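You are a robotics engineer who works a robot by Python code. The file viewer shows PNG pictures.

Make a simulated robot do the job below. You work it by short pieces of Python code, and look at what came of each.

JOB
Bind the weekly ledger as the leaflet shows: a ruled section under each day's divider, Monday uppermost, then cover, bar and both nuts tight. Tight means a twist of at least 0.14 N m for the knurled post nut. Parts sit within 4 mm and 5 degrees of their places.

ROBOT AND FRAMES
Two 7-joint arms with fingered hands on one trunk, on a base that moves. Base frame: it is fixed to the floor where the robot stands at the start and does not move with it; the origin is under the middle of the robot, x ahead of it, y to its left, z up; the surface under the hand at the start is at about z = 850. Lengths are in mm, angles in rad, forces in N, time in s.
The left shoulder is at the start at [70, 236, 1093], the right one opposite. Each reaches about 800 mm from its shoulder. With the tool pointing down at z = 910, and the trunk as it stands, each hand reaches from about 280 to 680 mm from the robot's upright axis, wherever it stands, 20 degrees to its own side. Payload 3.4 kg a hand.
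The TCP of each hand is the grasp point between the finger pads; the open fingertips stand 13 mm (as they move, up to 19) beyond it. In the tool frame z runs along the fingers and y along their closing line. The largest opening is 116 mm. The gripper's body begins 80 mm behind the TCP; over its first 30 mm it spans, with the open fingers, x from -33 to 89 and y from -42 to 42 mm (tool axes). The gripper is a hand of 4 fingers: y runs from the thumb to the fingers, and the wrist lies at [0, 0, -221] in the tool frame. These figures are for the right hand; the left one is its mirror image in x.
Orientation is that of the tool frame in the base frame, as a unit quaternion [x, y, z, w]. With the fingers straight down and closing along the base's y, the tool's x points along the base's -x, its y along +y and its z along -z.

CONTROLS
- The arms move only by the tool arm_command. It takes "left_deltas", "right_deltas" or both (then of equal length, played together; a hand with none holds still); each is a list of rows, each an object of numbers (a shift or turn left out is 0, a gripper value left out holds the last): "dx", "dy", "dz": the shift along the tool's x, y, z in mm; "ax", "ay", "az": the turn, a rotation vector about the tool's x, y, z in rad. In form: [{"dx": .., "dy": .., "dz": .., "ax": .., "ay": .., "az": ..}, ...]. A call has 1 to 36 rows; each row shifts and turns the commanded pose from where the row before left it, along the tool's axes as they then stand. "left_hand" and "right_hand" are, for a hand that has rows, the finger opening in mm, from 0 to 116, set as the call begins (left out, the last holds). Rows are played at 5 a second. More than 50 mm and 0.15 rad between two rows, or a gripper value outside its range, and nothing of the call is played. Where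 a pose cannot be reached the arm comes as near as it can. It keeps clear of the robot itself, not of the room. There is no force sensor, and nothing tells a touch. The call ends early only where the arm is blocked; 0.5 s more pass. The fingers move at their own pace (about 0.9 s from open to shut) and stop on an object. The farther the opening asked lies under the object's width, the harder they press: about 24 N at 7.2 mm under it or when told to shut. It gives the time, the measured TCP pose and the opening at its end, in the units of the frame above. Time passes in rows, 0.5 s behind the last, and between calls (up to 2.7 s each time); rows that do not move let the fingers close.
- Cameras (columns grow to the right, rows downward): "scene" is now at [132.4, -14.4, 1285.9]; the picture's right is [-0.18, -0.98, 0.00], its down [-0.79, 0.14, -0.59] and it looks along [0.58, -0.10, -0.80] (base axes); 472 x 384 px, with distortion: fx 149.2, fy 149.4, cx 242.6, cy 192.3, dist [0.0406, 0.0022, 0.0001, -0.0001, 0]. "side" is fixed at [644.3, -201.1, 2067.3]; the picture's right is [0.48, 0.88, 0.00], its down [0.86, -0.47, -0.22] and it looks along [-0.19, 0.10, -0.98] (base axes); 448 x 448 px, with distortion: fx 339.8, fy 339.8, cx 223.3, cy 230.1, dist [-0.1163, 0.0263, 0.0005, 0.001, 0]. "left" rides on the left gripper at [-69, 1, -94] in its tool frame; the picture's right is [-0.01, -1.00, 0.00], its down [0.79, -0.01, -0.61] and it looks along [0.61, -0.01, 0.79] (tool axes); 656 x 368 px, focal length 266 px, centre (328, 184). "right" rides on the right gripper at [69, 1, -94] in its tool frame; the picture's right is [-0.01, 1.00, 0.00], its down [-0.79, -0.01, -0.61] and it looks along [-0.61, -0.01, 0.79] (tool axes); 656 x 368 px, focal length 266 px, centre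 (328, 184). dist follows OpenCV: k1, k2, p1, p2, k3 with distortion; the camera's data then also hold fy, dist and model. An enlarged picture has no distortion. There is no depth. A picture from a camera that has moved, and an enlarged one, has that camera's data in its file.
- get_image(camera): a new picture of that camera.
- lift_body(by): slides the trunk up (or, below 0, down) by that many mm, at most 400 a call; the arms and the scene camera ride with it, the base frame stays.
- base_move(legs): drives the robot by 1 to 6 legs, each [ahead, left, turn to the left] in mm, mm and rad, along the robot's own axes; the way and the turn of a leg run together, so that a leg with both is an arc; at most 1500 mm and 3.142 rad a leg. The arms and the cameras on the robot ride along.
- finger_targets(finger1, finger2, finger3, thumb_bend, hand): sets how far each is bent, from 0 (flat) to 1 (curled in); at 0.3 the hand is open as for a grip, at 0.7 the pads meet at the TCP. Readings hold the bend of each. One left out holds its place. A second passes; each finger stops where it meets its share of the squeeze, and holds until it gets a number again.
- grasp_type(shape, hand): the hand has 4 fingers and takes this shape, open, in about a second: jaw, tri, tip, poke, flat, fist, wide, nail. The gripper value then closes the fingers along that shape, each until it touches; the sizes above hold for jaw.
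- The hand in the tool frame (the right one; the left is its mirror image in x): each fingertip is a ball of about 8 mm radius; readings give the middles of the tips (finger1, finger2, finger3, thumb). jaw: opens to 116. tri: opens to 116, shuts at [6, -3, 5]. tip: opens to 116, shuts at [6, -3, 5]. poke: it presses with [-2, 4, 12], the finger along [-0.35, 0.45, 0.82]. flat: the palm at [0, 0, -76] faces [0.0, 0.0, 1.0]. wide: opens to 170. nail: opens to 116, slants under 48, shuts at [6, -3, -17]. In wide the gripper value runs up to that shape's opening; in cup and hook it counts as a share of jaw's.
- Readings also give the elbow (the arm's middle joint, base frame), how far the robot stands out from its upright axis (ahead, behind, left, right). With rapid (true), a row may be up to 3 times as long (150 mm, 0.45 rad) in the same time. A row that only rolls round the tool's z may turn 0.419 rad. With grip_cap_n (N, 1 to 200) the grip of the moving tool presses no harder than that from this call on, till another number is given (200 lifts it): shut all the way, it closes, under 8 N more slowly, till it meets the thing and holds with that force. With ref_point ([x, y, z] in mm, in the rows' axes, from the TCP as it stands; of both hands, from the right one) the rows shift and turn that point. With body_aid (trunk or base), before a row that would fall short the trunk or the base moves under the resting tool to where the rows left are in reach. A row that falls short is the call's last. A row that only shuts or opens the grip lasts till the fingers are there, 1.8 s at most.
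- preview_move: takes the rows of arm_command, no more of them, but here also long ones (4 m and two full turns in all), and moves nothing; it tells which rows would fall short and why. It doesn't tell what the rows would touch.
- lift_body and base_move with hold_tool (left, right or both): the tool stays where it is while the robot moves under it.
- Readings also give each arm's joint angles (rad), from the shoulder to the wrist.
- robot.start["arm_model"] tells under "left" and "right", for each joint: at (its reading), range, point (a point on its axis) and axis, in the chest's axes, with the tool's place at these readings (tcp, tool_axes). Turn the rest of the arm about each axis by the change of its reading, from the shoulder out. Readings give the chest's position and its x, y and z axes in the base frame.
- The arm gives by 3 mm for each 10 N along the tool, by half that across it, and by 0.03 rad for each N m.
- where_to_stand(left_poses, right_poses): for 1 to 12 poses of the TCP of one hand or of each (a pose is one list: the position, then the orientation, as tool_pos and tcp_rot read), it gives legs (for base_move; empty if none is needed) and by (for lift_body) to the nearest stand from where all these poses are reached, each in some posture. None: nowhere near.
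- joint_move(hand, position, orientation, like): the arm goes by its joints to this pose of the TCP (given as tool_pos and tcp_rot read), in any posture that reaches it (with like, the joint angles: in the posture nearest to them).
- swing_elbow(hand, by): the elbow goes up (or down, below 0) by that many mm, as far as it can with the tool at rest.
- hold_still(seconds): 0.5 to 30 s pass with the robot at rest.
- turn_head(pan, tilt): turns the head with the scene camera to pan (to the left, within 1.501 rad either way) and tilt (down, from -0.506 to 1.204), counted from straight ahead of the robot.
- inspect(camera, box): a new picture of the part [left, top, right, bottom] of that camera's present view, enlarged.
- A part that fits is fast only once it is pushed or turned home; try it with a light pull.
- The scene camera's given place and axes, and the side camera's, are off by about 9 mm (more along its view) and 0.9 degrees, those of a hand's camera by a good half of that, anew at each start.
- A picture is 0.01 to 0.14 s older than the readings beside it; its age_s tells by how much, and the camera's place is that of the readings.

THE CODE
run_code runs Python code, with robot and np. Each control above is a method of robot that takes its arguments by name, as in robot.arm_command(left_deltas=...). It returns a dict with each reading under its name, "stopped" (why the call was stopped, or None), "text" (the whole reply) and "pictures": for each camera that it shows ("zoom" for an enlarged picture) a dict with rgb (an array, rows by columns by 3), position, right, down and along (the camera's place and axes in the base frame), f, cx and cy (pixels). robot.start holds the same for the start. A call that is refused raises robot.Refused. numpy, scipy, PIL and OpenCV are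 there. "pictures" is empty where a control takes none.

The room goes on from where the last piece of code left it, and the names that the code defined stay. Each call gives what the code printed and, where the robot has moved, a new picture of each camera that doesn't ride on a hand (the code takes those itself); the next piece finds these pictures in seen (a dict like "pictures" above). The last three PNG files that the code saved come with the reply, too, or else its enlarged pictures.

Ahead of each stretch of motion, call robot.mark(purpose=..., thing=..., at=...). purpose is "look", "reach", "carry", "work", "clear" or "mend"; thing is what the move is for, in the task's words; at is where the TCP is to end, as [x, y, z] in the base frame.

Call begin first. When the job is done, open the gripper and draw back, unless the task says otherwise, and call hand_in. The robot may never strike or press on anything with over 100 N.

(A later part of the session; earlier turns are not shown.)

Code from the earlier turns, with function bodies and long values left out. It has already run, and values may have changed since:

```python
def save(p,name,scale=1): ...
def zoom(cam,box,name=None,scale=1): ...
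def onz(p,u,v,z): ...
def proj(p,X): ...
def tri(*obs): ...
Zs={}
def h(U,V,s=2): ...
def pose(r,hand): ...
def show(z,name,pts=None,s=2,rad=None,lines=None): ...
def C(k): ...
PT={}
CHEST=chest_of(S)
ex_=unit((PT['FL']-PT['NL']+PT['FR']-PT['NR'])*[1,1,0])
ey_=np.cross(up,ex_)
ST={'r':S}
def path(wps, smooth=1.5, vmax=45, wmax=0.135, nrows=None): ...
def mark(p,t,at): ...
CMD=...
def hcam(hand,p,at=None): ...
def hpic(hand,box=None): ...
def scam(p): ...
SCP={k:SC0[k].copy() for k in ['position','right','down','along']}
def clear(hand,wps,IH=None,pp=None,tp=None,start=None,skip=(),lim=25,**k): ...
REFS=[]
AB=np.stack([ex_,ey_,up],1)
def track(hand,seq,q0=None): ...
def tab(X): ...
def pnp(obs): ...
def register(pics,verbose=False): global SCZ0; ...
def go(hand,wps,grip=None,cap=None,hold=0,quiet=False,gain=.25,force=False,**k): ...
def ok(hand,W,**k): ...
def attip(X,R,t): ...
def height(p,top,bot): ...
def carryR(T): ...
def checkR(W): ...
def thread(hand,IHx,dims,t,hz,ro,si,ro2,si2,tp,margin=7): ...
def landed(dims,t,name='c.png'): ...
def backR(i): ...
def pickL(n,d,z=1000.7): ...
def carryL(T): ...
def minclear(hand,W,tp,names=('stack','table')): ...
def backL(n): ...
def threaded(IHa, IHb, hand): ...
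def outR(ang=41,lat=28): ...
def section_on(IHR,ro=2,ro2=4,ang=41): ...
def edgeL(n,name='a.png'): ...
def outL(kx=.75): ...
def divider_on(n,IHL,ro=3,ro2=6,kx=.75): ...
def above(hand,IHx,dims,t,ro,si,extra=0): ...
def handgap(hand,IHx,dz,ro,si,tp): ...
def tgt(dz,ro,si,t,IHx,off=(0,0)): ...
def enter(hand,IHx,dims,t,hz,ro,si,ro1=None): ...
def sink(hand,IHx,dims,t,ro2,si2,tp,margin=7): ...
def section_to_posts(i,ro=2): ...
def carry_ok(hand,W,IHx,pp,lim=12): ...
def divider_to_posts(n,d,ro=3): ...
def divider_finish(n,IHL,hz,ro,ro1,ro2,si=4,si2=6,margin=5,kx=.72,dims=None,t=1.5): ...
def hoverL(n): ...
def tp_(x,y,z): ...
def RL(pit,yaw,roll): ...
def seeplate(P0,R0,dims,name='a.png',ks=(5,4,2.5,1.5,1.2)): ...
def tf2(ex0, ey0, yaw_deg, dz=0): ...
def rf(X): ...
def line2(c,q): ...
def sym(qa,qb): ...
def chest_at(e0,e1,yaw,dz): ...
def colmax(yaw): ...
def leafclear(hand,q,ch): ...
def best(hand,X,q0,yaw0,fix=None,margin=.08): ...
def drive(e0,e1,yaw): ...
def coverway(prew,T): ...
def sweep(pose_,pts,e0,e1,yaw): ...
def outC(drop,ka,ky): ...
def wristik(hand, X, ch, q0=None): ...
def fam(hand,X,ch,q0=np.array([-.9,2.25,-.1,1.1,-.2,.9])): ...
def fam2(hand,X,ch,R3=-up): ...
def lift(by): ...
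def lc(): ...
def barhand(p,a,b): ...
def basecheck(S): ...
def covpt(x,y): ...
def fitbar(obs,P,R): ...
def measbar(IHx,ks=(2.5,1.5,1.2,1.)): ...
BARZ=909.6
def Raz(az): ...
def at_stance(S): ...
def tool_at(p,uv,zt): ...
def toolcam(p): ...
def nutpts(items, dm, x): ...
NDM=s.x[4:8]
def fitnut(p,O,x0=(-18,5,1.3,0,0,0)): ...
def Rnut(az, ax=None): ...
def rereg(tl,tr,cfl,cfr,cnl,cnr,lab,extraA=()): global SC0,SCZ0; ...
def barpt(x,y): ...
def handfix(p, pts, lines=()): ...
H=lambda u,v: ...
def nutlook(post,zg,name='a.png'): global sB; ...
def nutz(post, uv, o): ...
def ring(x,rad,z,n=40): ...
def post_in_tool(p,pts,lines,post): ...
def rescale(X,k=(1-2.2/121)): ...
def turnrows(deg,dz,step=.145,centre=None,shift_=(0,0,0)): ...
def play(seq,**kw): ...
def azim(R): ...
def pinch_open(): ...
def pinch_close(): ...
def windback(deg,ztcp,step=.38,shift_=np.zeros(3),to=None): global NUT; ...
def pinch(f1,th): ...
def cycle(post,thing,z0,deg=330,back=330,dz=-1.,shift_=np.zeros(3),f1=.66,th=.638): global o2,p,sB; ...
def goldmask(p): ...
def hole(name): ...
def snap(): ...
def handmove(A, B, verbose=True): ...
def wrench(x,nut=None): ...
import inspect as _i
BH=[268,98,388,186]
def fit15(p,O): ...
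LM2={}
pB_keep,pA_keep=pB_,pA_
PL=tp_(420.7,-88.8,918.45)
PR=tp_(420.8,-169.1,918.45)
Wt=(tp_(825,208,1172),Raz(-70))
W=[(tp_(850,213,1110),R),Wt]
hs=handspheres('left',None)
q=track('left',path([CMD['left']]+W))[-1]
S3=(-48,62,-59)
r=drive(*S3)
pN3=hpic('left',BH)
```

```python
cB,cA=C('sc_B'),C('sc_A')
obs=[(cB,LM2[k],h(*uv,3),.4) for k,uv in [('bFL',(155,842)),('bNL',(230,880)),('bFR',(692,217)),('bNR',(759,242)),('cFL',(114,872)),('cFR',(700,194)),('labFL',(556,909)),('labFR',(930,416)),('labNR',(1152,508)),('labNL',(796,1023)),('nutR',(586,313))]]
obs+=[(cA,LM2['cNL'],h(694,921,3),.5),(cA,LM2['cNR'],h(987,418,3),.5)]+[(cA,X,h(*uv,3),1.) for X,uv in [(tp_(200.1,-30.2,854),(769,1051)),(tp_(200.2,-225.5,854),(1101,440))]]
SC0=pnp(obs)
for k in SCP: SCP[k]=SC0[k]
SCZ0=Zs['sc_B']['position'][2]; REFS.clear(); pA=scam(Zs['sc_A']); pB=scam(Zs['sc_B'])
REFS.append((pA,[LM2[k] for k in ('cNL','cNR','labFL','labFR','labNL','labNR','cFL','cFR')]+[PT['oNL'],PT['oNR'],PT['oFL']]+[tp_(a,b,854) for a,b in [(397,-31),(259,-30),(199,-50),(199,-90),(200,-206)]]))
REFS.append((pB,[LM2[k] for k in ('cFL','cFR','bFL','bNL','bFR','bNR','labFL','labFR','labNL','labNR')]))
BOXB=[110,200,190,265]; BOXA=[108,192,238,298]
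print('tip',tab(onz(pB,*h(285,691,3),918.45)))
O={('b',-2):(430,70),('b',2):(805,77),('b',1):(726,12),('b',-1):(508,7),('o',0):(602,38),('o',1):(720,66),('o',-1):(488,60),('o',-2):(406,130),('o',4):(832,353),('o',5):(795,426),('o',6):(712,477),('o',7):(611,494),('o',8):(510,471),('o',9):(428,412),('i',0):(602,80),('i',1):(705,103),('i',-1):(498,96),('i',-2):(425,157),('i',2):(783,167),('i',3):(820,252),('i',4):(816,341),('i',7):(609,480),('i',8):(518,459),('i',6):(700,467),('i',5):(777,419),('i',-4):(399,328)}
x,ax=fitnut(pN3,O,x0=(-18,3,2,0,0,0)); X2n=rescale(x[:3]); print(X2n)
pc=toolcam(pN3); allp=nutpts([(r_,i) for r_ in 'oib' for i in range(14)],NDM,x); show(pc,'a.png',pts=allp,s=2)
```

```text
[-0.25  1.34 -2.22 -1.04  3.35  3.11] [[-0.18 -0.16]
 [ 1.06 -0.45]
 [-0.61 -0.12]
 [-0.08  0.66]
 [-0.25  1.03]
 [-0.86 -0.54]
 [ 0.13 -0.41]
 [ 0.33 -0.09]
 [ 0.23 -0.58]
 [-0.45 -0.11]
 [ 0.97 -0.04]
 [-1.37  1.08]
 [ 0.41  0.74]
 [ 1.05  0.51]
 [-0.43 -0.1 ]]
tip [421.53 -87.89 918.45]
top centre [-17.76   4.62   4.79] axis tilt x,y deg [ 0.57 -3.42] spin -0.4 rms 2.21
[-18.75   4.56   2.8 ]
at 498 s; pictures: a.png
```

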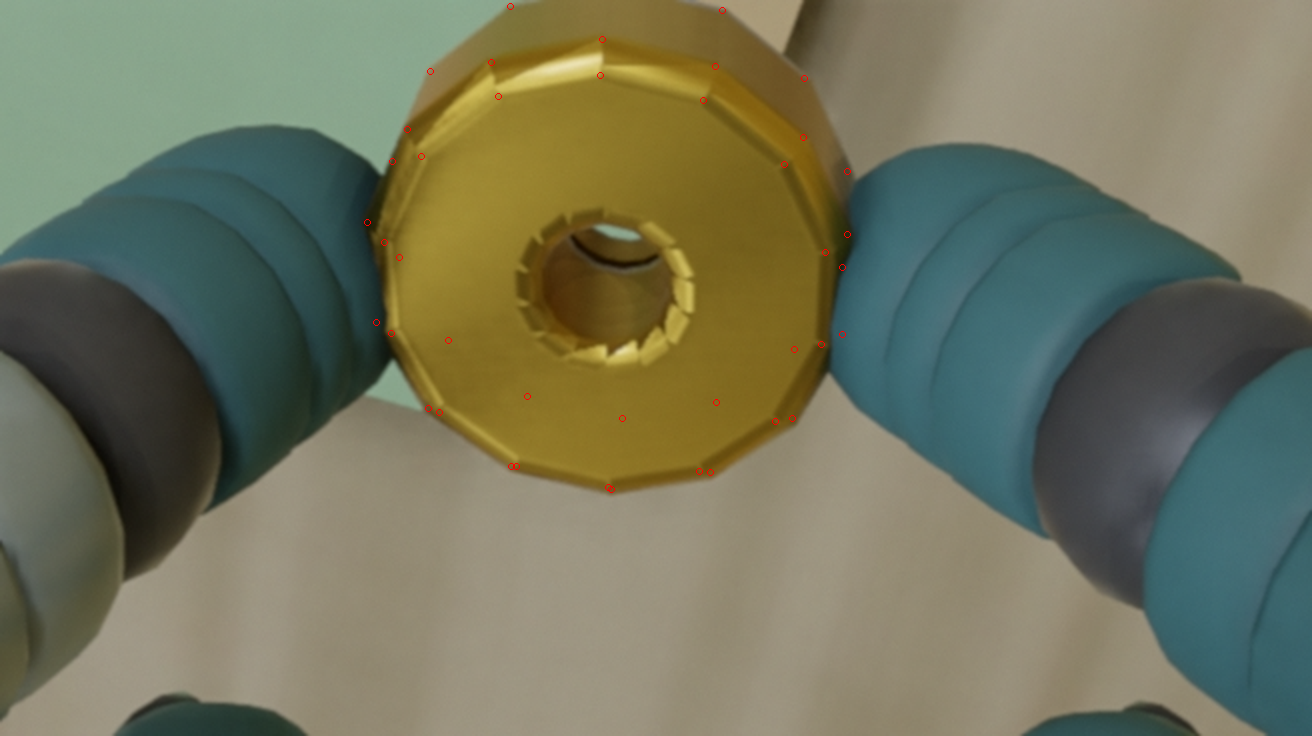

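```python
O={('b',-2):(429,69),('b',2):(806,77),('b',1):(726,12),('b',-1):(508,7),('o',0):(602,38),('o',1):(719,65),('o',-1):(488,60),('o',-2):(404,130),('o',5):(795,426),('o',6):(712,477),('o',7):(611,494),('o',8):(510,471),('o',9):(428,412)}
x,ax=fitnut(pN3,O,x0=(-18,3,2,0,0,0)); X2n=rescale(x[:3]); print(X2n)
NA=ax-np.array([0.006,-0.004,0]); NA/=np.linalg.norm(NA)
BIAS=np.array([0.7,1.6,0]); NUT=X2n-BIAS; NB=NUT+14*NA; print(NUT,NB)
for az in (-25,-15):
    R=Rnut(az); T=attip(PL+[0,0,16],R,NB); W=[(T[0]+[0,0,50]+25*ex_,R),T]
    print(az,ok('left',W),track('left',path([CMD['left']]+W))[-1].round(2)); clear('left',W,lim=40)
```

```text
top centre [-18.45   4.6    3.12] axis tilt x,y deg [ 0.69 -3.7 ] spin -0.4 rms 0.71
[-19.43   4.55   1.16]
[-20.13   2.95   1.16] [-20.05   2.1   15.14]
-25 every row is in reach [-0.45  2.57 -0.17  2.12 -0.74  0.56  2.4 ]
{('hand', 'post1'): (19.4, 59), ('hand', 'stack'): (31.3, 59)}
-15 every row is in reach [-0.43  2.57 -0.18  2.13 -0.76  0.54  2.59]
{('hand', 'post1'): (19.6, 59), ('hand', 'stack'): (31.3, 59)}
at 498 s; pictures: scene, side
```

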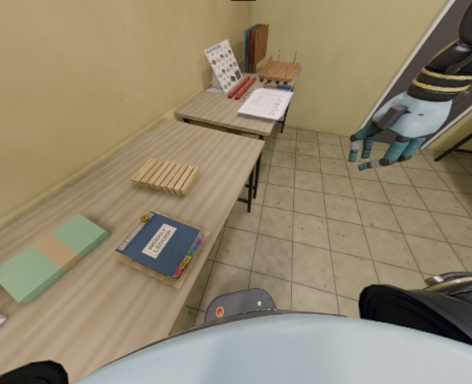

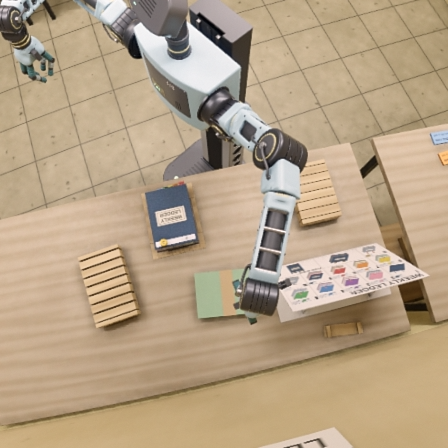

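```python
PL=tp_(420.9,-88.6,918.45)
R=Rnut(-15); T=attip(PL+[0,0,14],R,NB); W=[(T[0]+[0,0,50]+25*ex_,R),T]
mark('carry','second nut',T[0]-[0,0,18])
r=go('left',W)
p=hpic('left',[168,0,488,180]); save(p,'a.png',2)
sB,sA=register([zoom('scene',BOXB),zoom('scene',BOXA)]); show(sB,'b.png',pts=[PL,PL+[0,0,14],PL+[0,0,28]],s=3)
```

```text
left t=501.5 P=[ 400.4 -206.9  949.6] open=21.8 q=[-0.38  2.4  -0.14  2.14 -1.    0.66  2.75] elbow=[ 425.6   17.  1392.7] chest=[ -32.2   70.7 1216.9] err=[0.46 0.24 2.29] [ 1.32  1.74 -0.15] mrad
at 502 s; pictures: scene, side, a.png, b.png
```

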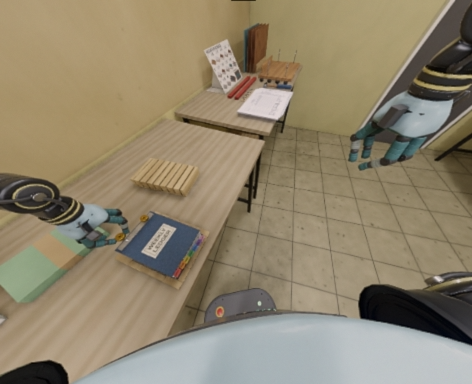

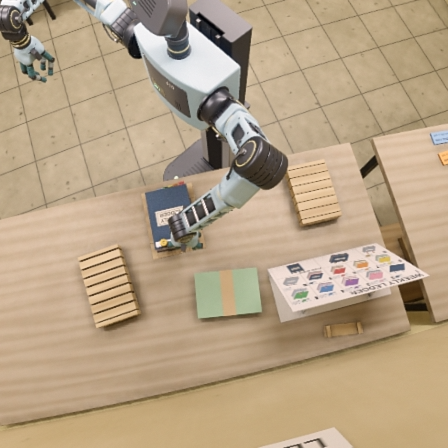

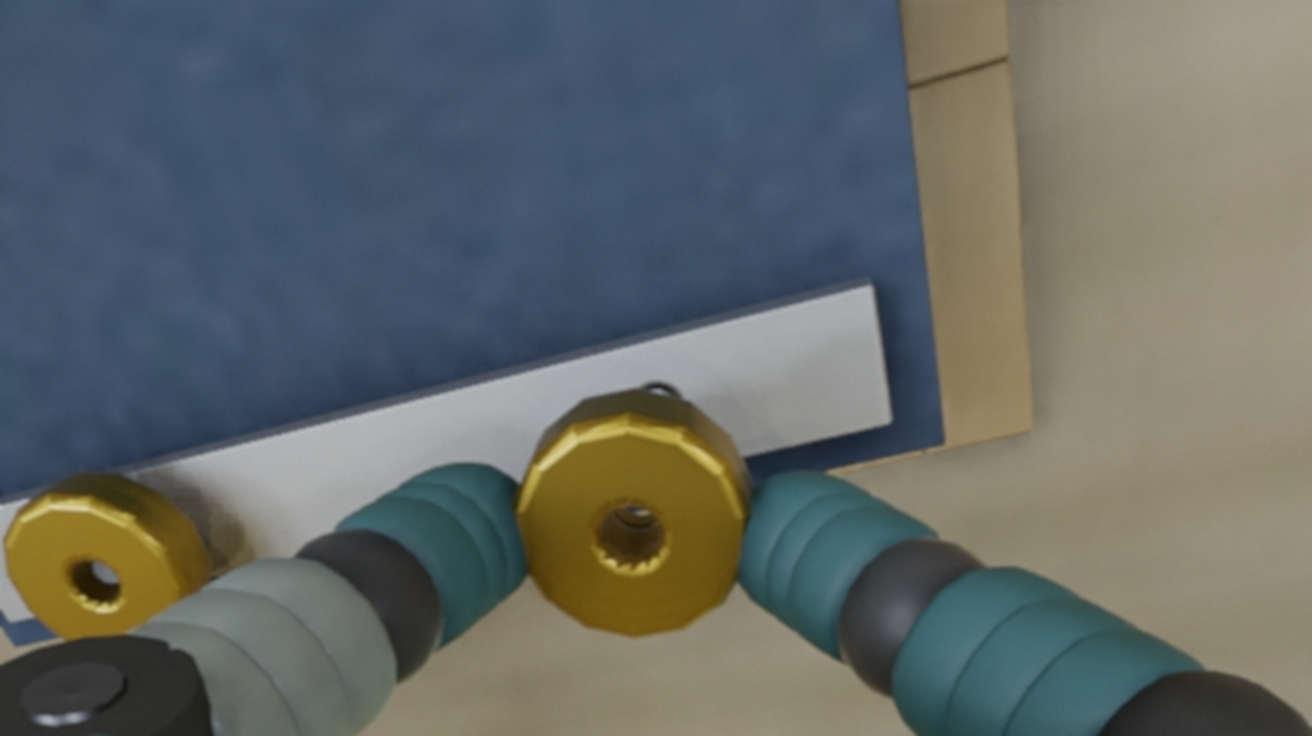

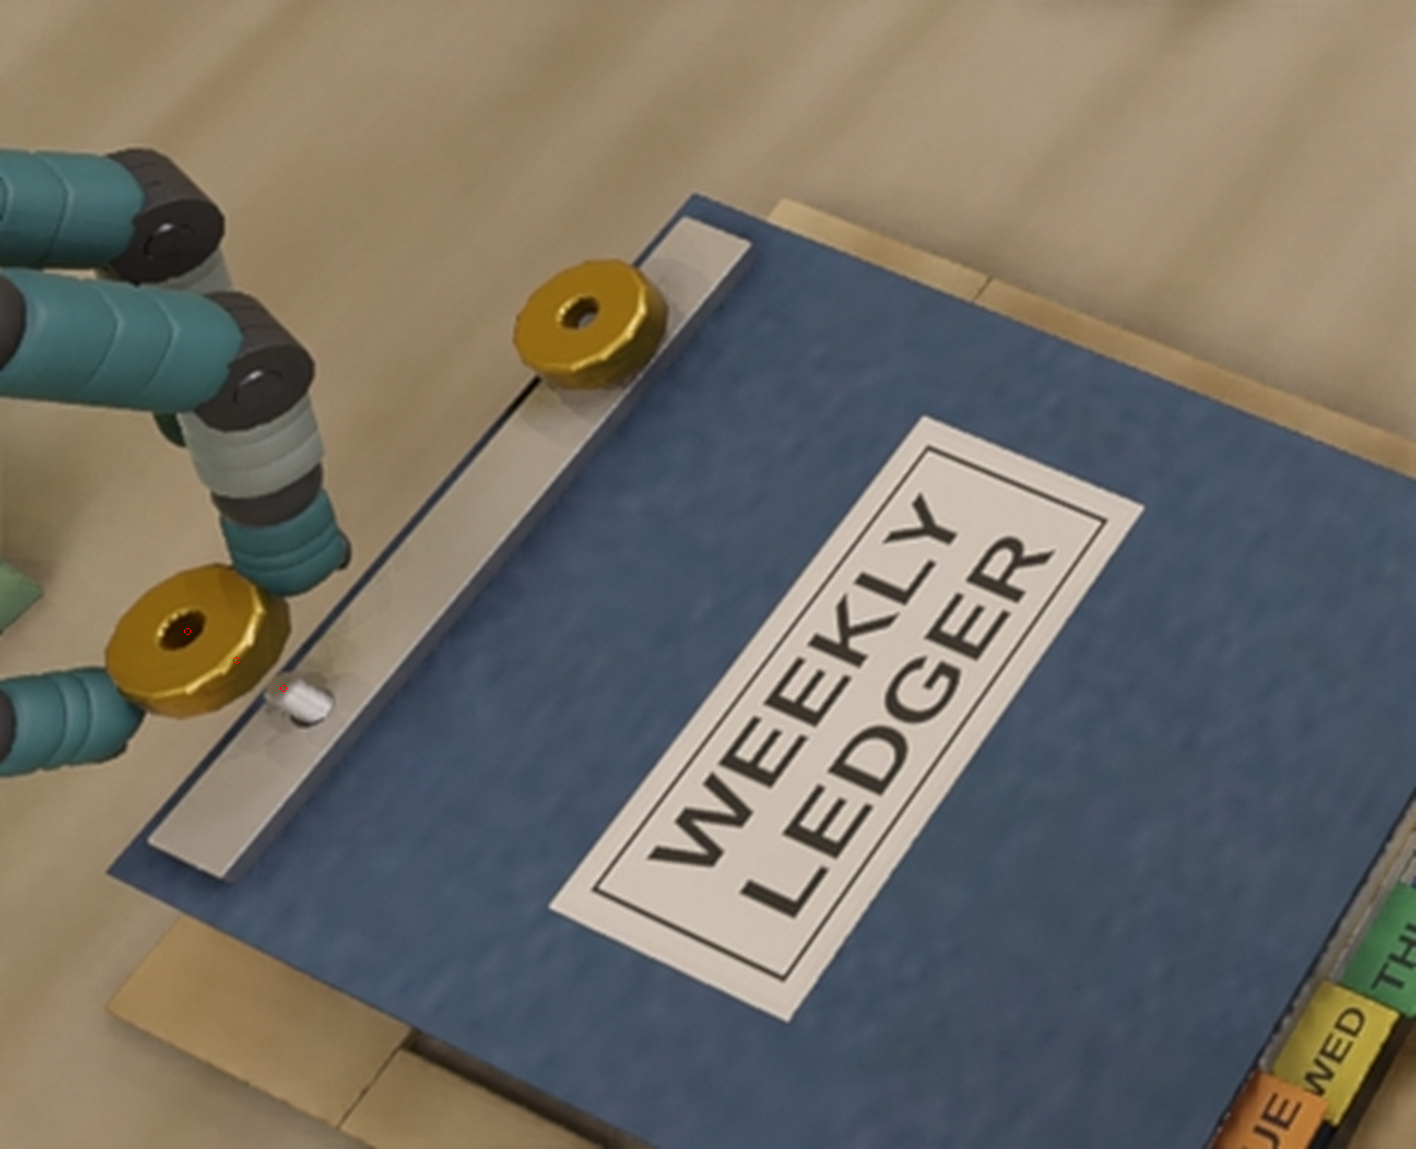

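```python
pts=[(LM2['bNL'],h(872,284,2),.5),(LM2['bFL'],h(891,423,2),.5),(LM2['cFL'],h(944,444,2),.5),(LM2['nutR'],h(93,584,2),.8),(tp_(457.9,-29.9,854),h(1032,429,2),1.5),(tp_(397,-31,854),h(1009,57,2),2.5)]
lines=[(LM2['bNL'],LM2['bNR'],h(140,471,2),.5),(LM2['cFL'],LM2['cNL'],h(901,2,2),.7)]
pq=handfix(p,pts,lines)
pc=toolcam(p); Rw=np.stack([pq['right'],pq['down'],pq['along']],1)@np.stack([pc['right'],pc['down'],pc['along']],0)
tw=lambda X:(X-pc['position'])@Rw.T+pq['position']
print('nut top by hand cam',(tw(X2n)-PL)@AB,'bottom',(tw(X2n+14*NA)-PL)@AB,'axis',(Rw@NA)@AB)
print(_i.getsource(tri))
def ray(pp,uv):
    a=onz(pp,*uv,900); d=a-pp['position']; return pp['position'],d/np.linalg.norm(d)
def tri2(obs):
    A=np.zeros((3,3)); b=np.zeros(3)
    for pp,uv in obs:
        o,d=ray(pp,uv); M=np.eye(3)-np.outer(d,d); A+=M; b+=M@o
    return np.linalg.solve(A,b)
uvh=proj(pc,X2n)[0]; print((uvh+.5)*2-.5)
Xt=tri2([(pq,uvh),(sB,h(180,628,3))]); print('triangulated',(Xt-PL)@AB, 'scene tip',(onz(sB,*h(279,691,3),918.45)-PL)@AB,'scene nutR',(onz(sB,*h(579,313,3),923.7)-LM2['nutR'])@AB)
circ=lambda c,r_:[c+r_*(np.cos(a)*ex_+np.sin(a)*ey_) for a in np.linspace(0,2*np.pi,30)]
pz=zoom('left',[296,70,362,110]); pz2=dict(pz)
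for k in ('position','right','down','along'): pz2[k]=None
print(pz['cx'],pz['cy'],pz['f'])
pzh=hcam('left',pz); 
for k in ('position','right','down','along'): pzh[k]=pq[k]
show(pzh,'a.png',lines=[circ(np.r_[PL[:2],BARZ],3.0)],s=2)
z=zoom('scene',[108,226,144,254],'b.png',2)
```

```text
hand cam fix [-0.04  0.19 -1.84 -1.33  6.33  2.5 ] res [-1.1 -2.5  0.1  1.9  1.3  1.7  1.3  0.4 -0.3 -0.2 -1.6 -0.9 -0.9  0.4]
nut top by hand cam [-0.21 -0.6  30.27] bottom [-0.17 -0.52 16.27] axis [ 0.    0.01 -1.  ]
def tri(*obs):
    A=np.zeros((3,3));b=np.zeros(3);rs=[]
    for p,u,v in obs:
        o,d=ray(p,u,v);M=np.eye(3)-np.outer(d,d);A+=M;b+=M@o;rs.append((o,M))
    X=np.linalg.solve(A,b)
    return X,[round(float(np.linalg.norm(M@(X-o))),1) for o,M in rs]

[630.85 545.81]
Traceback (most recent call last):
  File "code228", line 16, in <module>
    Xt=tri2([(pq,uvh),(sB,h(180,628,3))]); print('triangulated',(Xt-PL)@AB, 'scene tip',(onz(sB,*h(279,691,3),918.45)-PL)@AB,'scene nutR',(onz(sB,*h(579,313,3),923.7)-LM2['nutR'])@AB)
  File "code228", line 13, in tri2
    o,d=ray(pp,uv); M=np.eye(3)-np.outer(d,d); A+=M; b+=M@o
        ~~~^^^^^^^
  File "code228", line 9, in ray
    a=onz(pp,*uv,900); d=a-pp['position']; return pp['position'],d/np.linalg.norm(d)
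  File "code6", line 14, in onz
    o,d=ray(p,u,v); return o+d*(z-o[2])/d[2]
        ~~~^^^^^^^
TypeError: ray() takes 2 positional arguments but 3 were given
at 502 s; pictures: none, as the robot has not moved
```

```python
import linecache
src=''.join(linecache.getlines('code6'))
exec(src[src.index('def ray'):src.index('def onz')])
Xt,e=tri((pq,*uvh),(sB,*h(180,628,3))); print('triangulated',(Xt-PL)@AB,e, 'scene tip',(onz(sB,*h(279,691,3),918.45)-PL)@AB,'scene nutR',(onz(sB,*h(579,313,3),923.7)-LM2['nutR'])@AB)
circ=lambda c,r_:[c+r_*(np.cos(a)*ex_+np.sin(a)*ey_) for a in np.linspace(0,2*np.pi,30)]
pz=zoom('left',[273,64,383,126]); pzh=hcam('left',pz)
for k in ('position','right','down','along'): pzh[k]=pq[k]
print(pz['along'],p['along'],robot.get_image(camera='left')['pictures']['left']['along'])
show(pzh,'a.png',lines=[circ(np.r_[PL[:2],BARZ],3.0)],s=2)
z=zoom('scene',[108,226,144,254],'b.png',2)
```

```text
triangulated [-0.62 -0.18 30.89] [0.3, 0.3] scene tip [0.3 0.7 0. ] scene nutR [0.44 0.38 0.  ]
[ 0.49 -0.34 -0.8 ] [ 0.49 -0.35 -0.8 ] [ 0.49 -0.34 -0.8 ]
at 502 s; pictures: a.png, b.png
```

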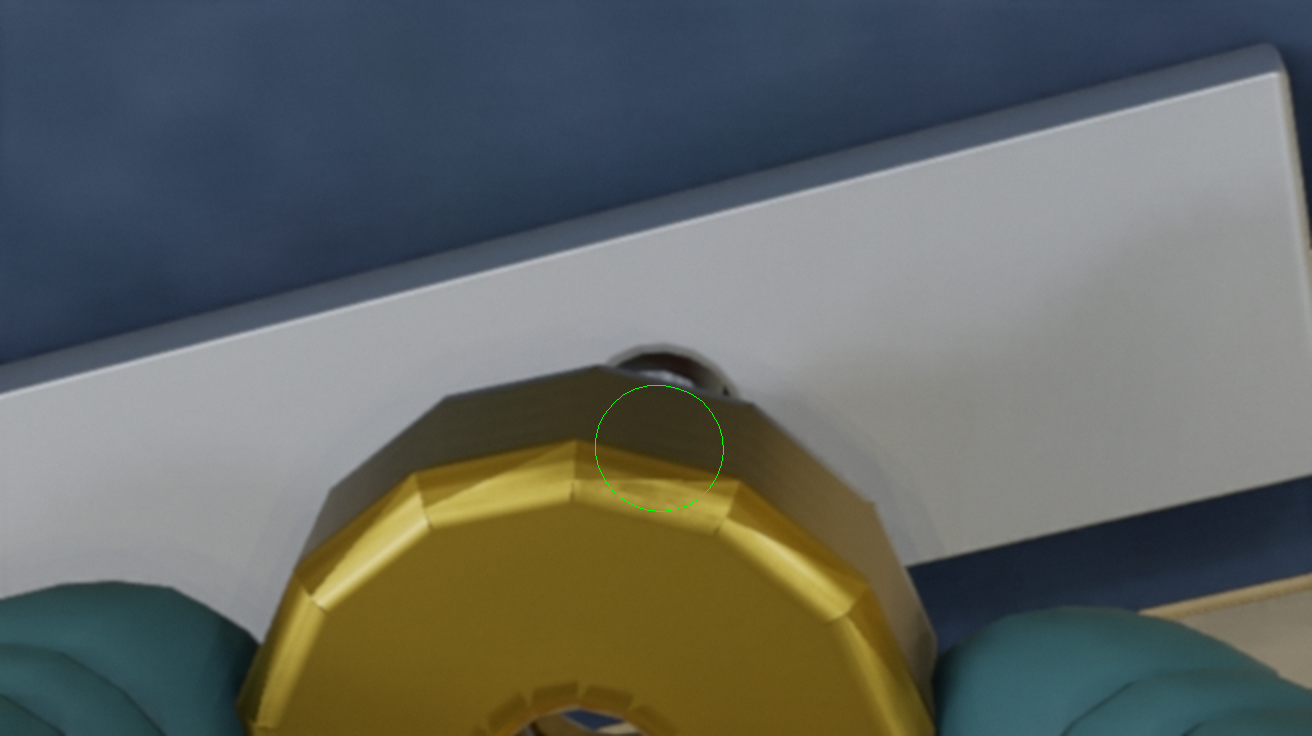

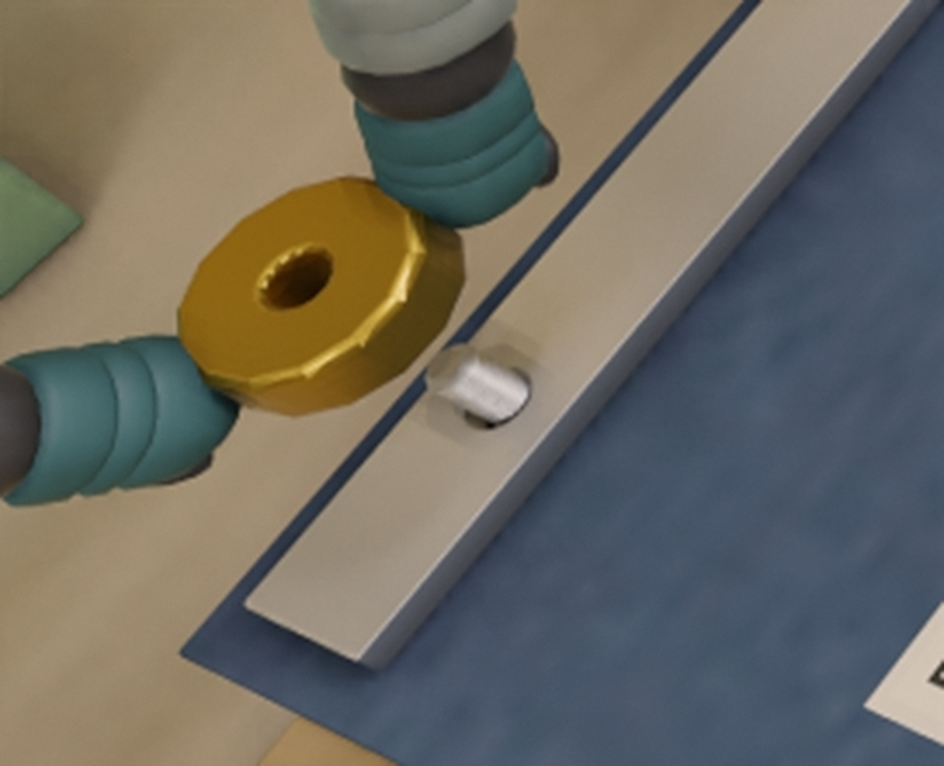

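```python
P,R=CMD['left']
mark('carry','second nut',P-[0,0,20.5])
play([(P+0.2*ey_-[0,0,d],R) for d in (4,10,14,15.3)])
p=hpic('left',[168,0,488,180]); save(p,'a.png',2)
sB,sA=register([zoom('scene',BOXB),zoom('scene',BOXA)]); show(sB,'b.png',pts=[PL,PL+[0,0,15.3]],s=3)
```

```text
left t=502.7 P=[ 399.3 -205.4  934. ] open=21.3 q=[-0.45  2.39 -0.13  2.13 -1.05  0.62  2.78] elbow=[ 425.5   10.  1380.6] chest=[ -31.7   71.3 1218. ] err=[-0.81  1.49  1.42] [ 0.99  1.31 -0.11] mrad
[[-19.1, 21.2, 7.0], [18.6, 28.2, 4.2], [18.8, -28.0, 4.1], [-19.3, -14.9, 5.2]] [0.6, 0.56, 0.56, 0.65]
at 503 s; pictures: scene, side, a.png, b.png
```

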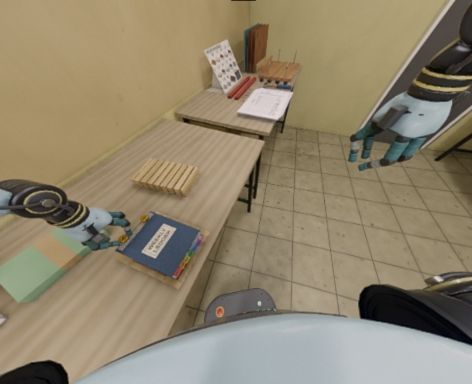

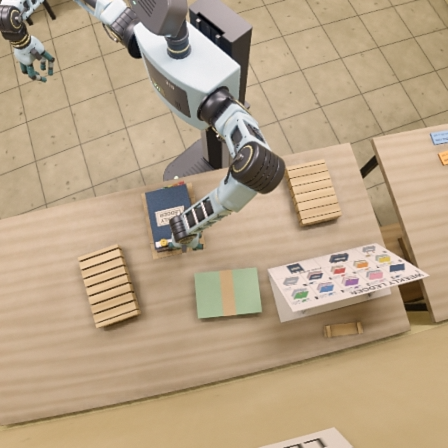

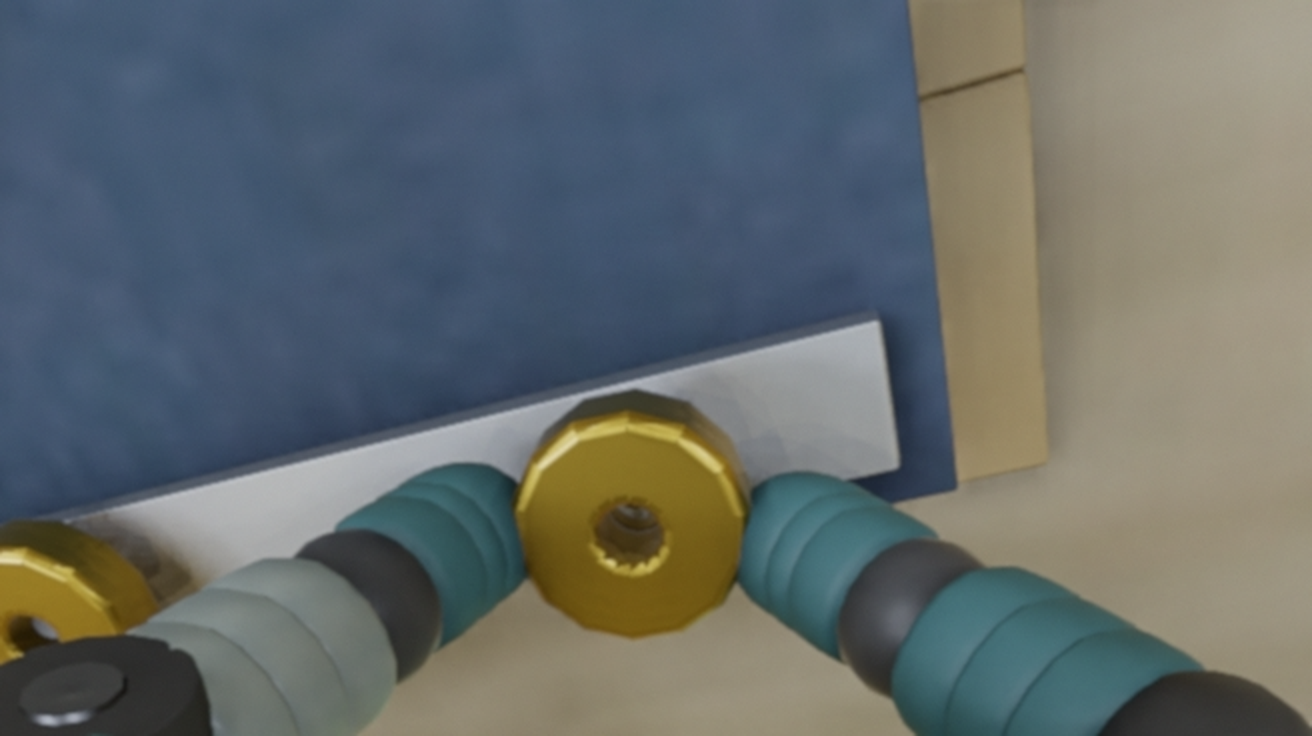

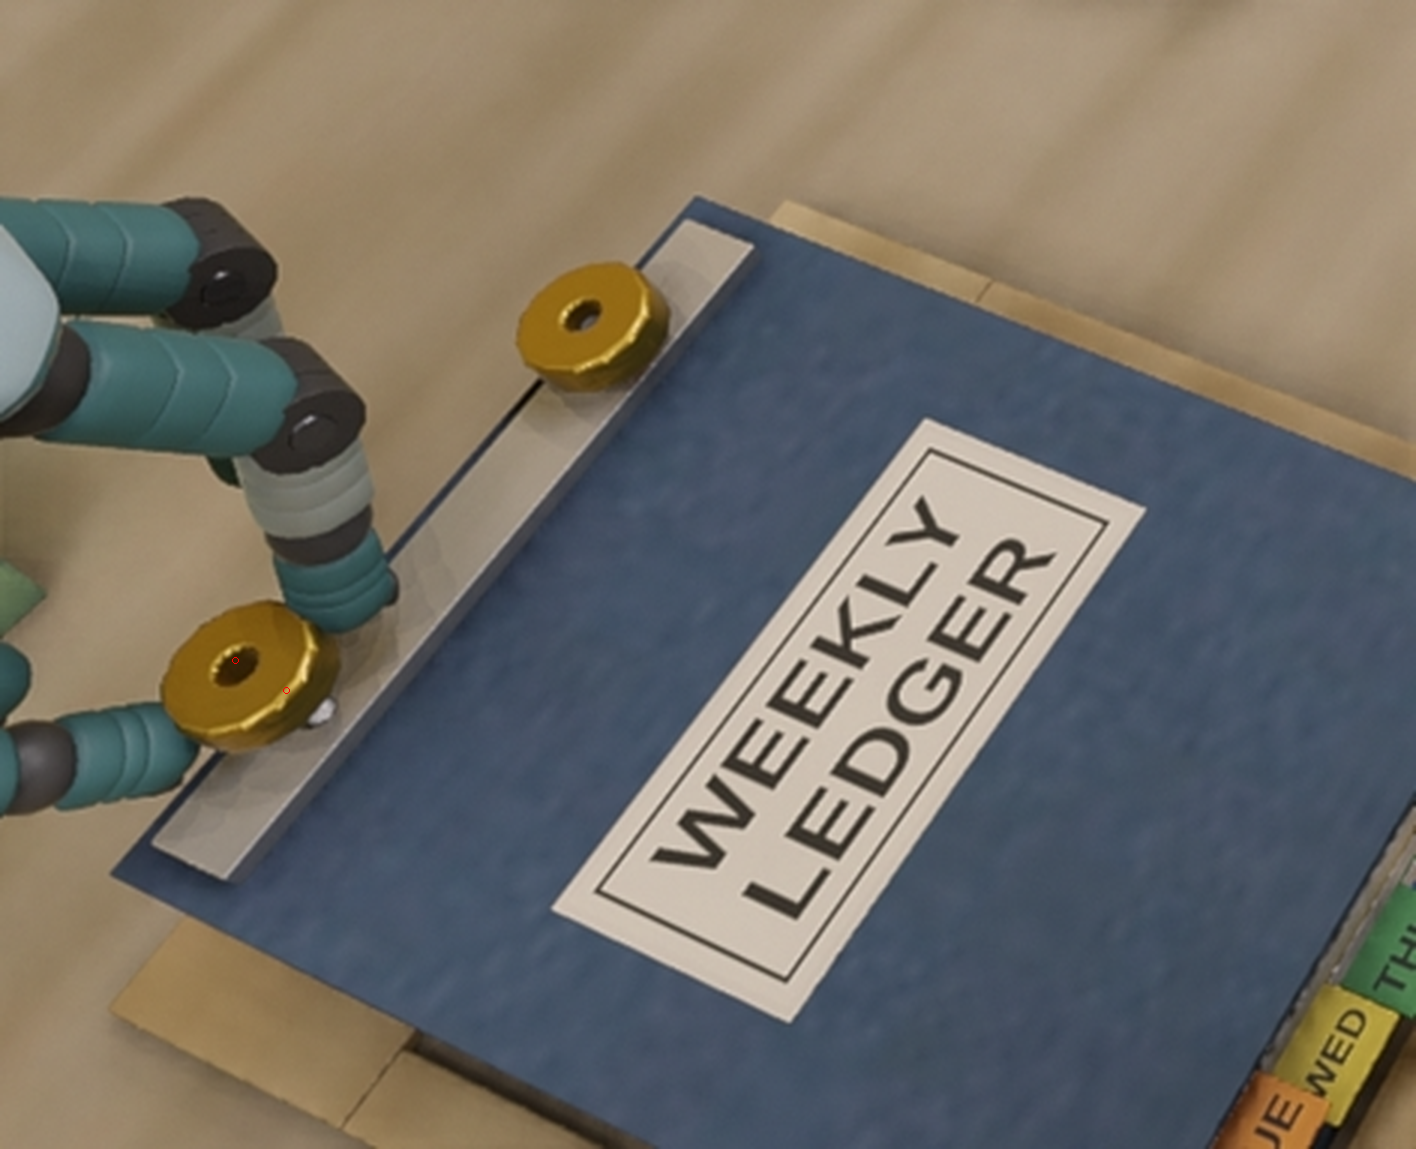

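```python
pts=[(LM2['bNL'],h(879,320,2),.5),(LM2['bFL'],h(899,468,2),.5),(LM2['cFL'],h(957,488,2),.5),(LM2['nutR'],h(31,641,2),1.5),(tp_(457.9,-29.9,854),h(1047,462,2),1.5),(tp_(397,-31,854),h(1025,69,2),2.5)]
lines=[(LM2['bNL'],LM2['bNR'],h(100,515,2),.5),(LM2['cFL'],LM2['cNL'],h(909,2,2),.7)]
pq=handfix(p,pts,lines)
pc=toolcam(p); Rw=np.stack([pq['right'],pq['down'],pq['along']],1)@np.stack([pc['right'],pc['down'],pc['along']],0)
print('nut top by hand cam',(tw(X2n)-PL)@AB,'bottom',(tw(X2n+14*NA)-PL)@AB,'axis',(Rw@NA)@AB)
Xt,e=tri((pq,*uvh),(sB,*h(233,665,3))); print('triangulated',(Xt-PL)@AB,e)
```

```text
hand cam fix [ 0.37  0.37 -2.46 -0.82  5.62  4.39] res [-1.3 -2.9  0.4  1.9  0.7  2.1  2.4  0.5 -0.5 -0.6 -1.9 -1.  -0.7 -0.3]
nut top by hand cam [-0.39  0.07 15.51] bottom [-0.36  0.17  1.51] axis [ 0.    0.01 -1.  ]
triangulated [-0.85  0.55 16.18] [0.4, 0.4]
at 503 s; pictures: none, as the robot has not moved
```

```python
P,R=CMD['left']
play([(P-0.45*ey_+0.1*ex_-[0,0,d],R) for d in (1,2.8,4.6,6,6.6)])
p=hpic('left',[168,0,488,180]); save(p,'a.png',2)
sB,sA=register([zoom('scene',BOXB),zoom('scene',BOXA)]); show(sB,'b.png',pts=[PL+[0,0,9.6],PL+[0,0,14]],s=3)
```

```text
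left t=504.1 P=[ 402.  -206.9  928.8] open=22.0 q=[-0.47  2.38 -0.12  2.12 -1.06  0.61  2.78] elbow=[ 426.4    5.9 1377.1] chest=[ -31.7   71.2 1218. ] err=[1.92 0.45 2.82] [-0.41  3.76 -0.15] mrad
[[-18.0, 21.7, 7.4], [18.6, 28.2, 4.2], [18.8, -28.0, 4.1], [-19.3, -14.9, 5.2]] [0.6, 0.56, 0.56, 0.65]
at 504 s; pictures: scene, side, a.png, b.png
```

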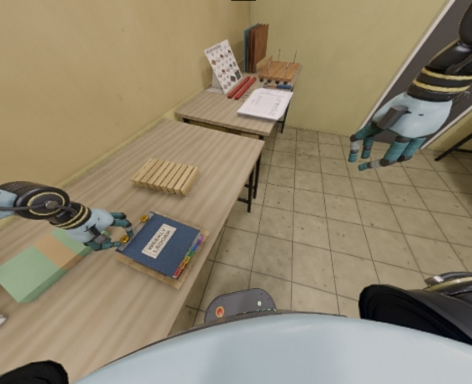

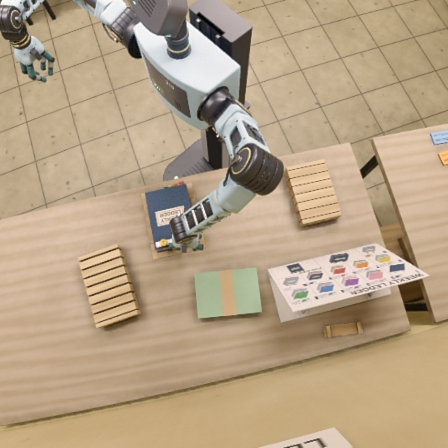

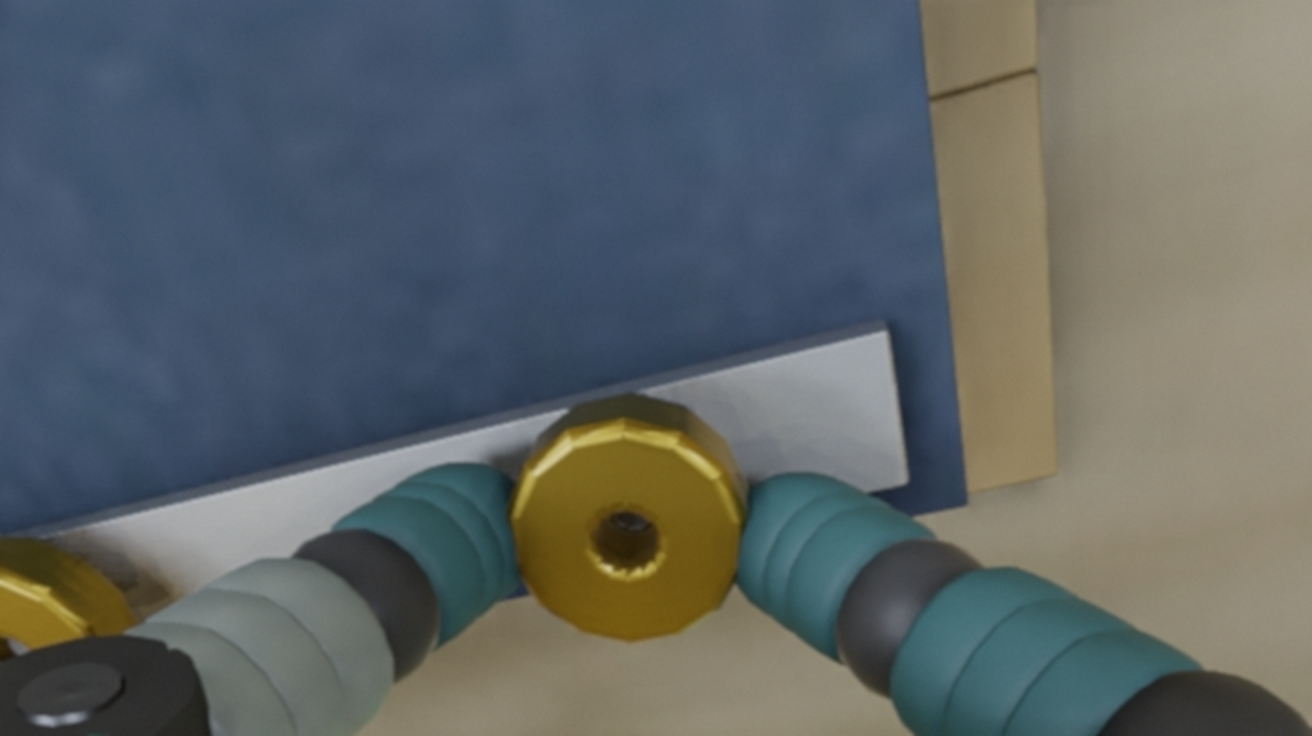

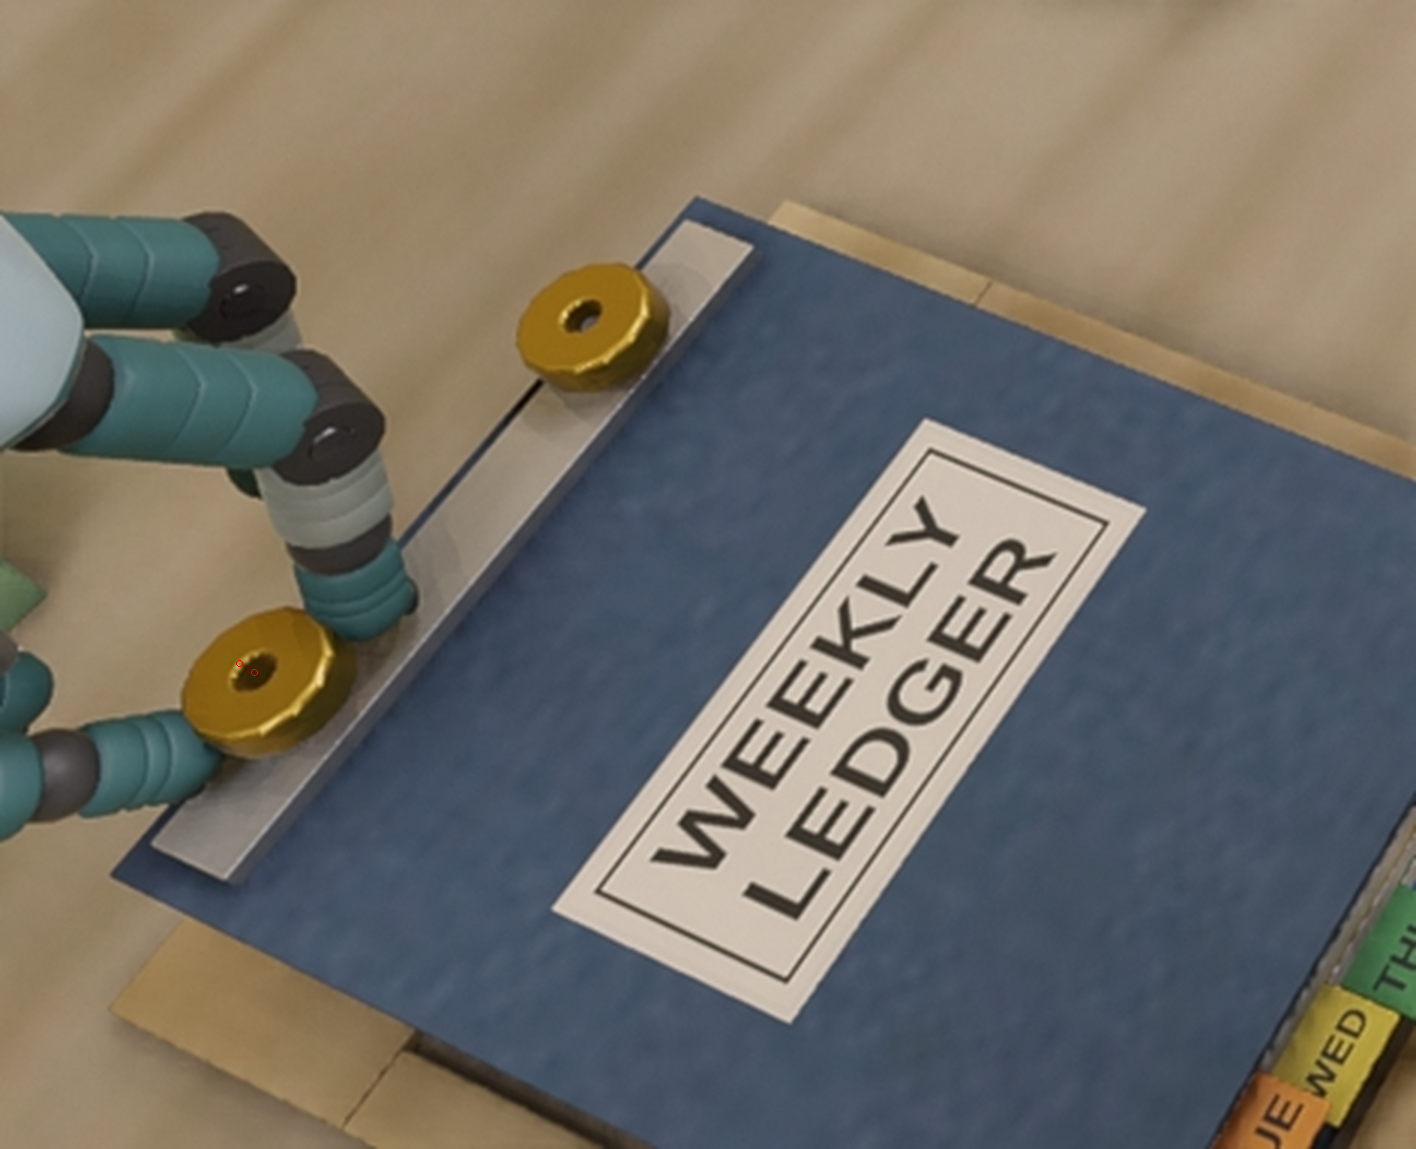

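```python
NUT=X2n-BIAS+np.array([0.3,0.2,0])
seq=turnrows(322,-1.6,step=.2); print(len(seq), track('left',seq)[-1].round(2))
mark('work','second nut',seq[-1][0]); play(seq,rapid=True)
p,sB,o2=nutlook(PL,(5,8,11,14),'b.png')
pN=hpic('left',BH); save(pN,'c.png',1.5)
```

```text
30 [-0.38  1.96 -0.03  2.18 -1.53  0.96 -2.6 ]
left t=510.7 P=[ 403.1 -192.9  924.1] open=21.2 q=[-0.35  1.93 -0.05  2.19 -1.55  0.99 -2.6 ] elbow=[ 479.3   76.1 1299.3] chest=[ -30.6   70.2 1217.7] err=[ 2.43  1.38 -0.28] [ 2.97 -2.53  3.54] mrad
[[-19.6, 19.7, 7.4], [18.6, 28.2, 4.2], [18.8, -28.0, 4.1], [-18.0, -14.9, 4.4]] [0.61, 0.56, 0.56, 0.64]
at 511 s; pictures: scene, side, b.png, c.png
```

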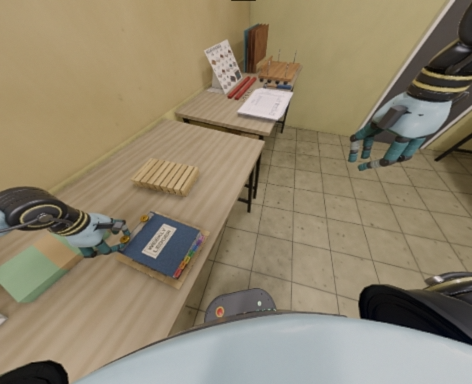

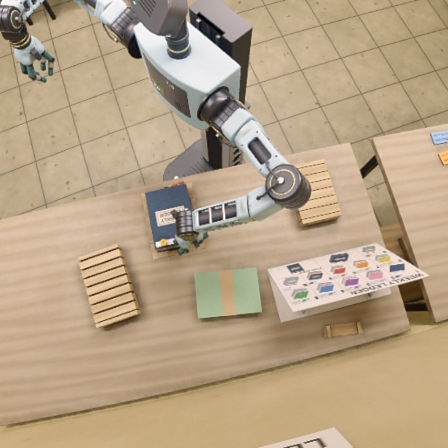

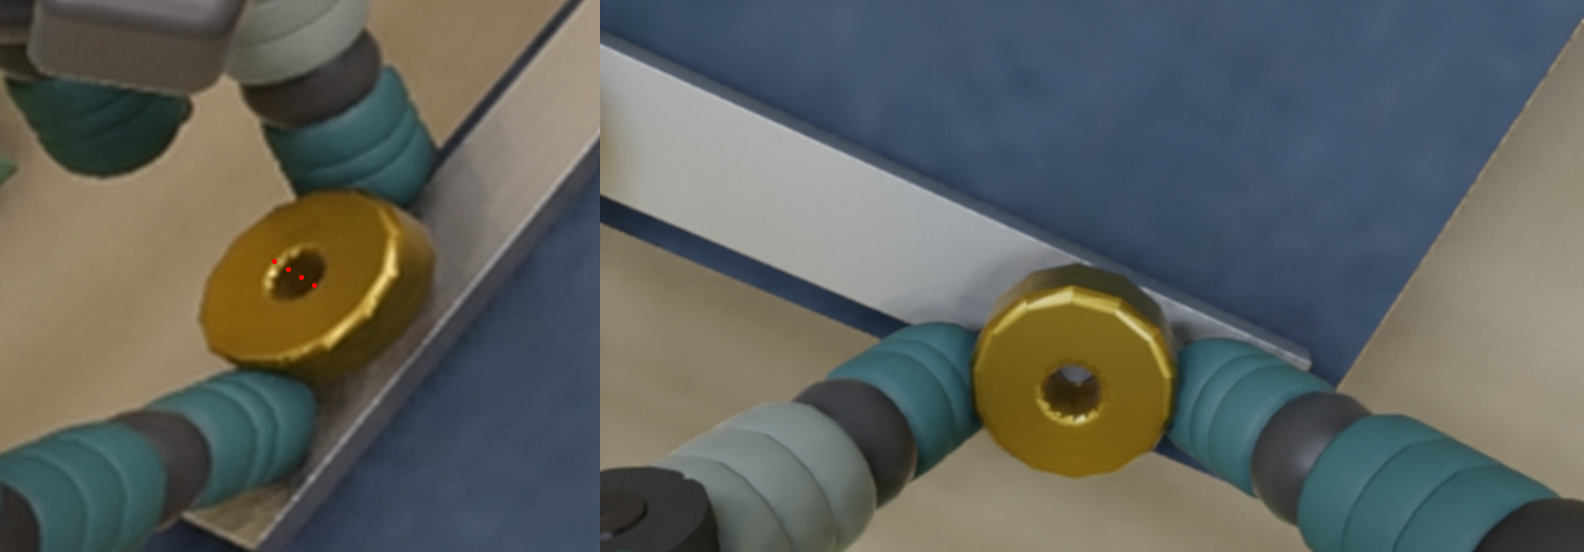

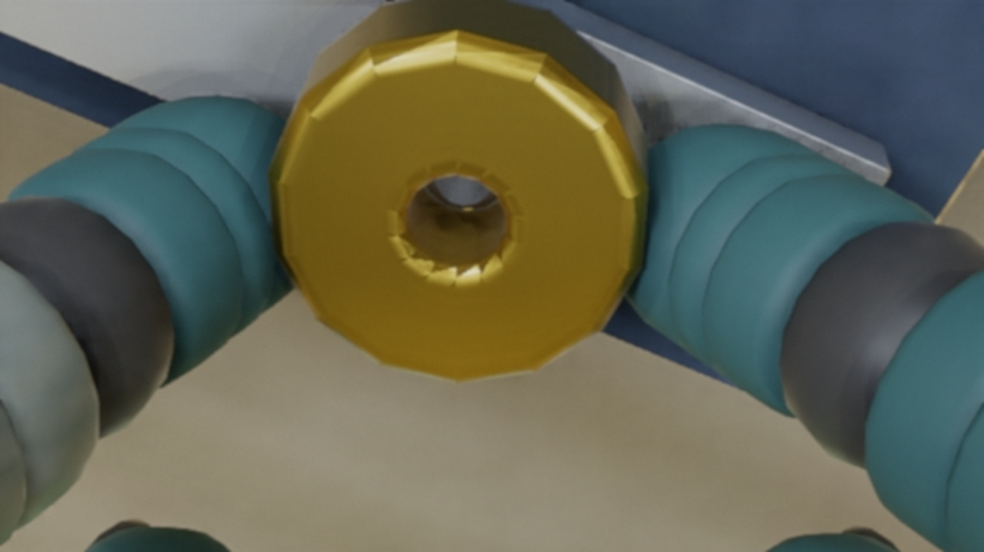

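```python
print(nutz(PL,(295,272),o2))
x,ax=fit15(pN,{('o',0):(456,29),('o',1):(548,53),('o',-1):(366,48),('o',-2):(301,104),('o',2):(614,113),('b',-2):(321,54),('b',2):(610,62),('b',1):(546,11),('o',5):(603,329),('o',6):(540,369),('o',7):(461,381),('o',8):(382,364),('o',9):(318,320)})
Xn=rescale(x[:3]); print(Xn)
P,R=CMD['left']; print('CMD nut',(P+R@(Xn-BIAS)-PL)@AB,'reading',(pose(ST['r'],'left')[0]+R@(Xn-BIAS)-PL)@AB, 'centre used',(P+R@NUT-PL)@AB,azim(R))
```

```text
(np.float64(9.65), array([ 0.05, -0.17]))
top centre [-19.6    4.26  -0.53] axis tilt x,y deg [ 0.21 -3.02] spin -0.1 rms 1.19
[-20.56   4.21  -2.43]
CMD nut [-1.16 -0.29  8.65] reading [0.81 1.7  8.37] centre used [ 0.43 -0.43  5.09] 22.987235677512018
at 511 s; pictures: none, as the robot has not moved
```

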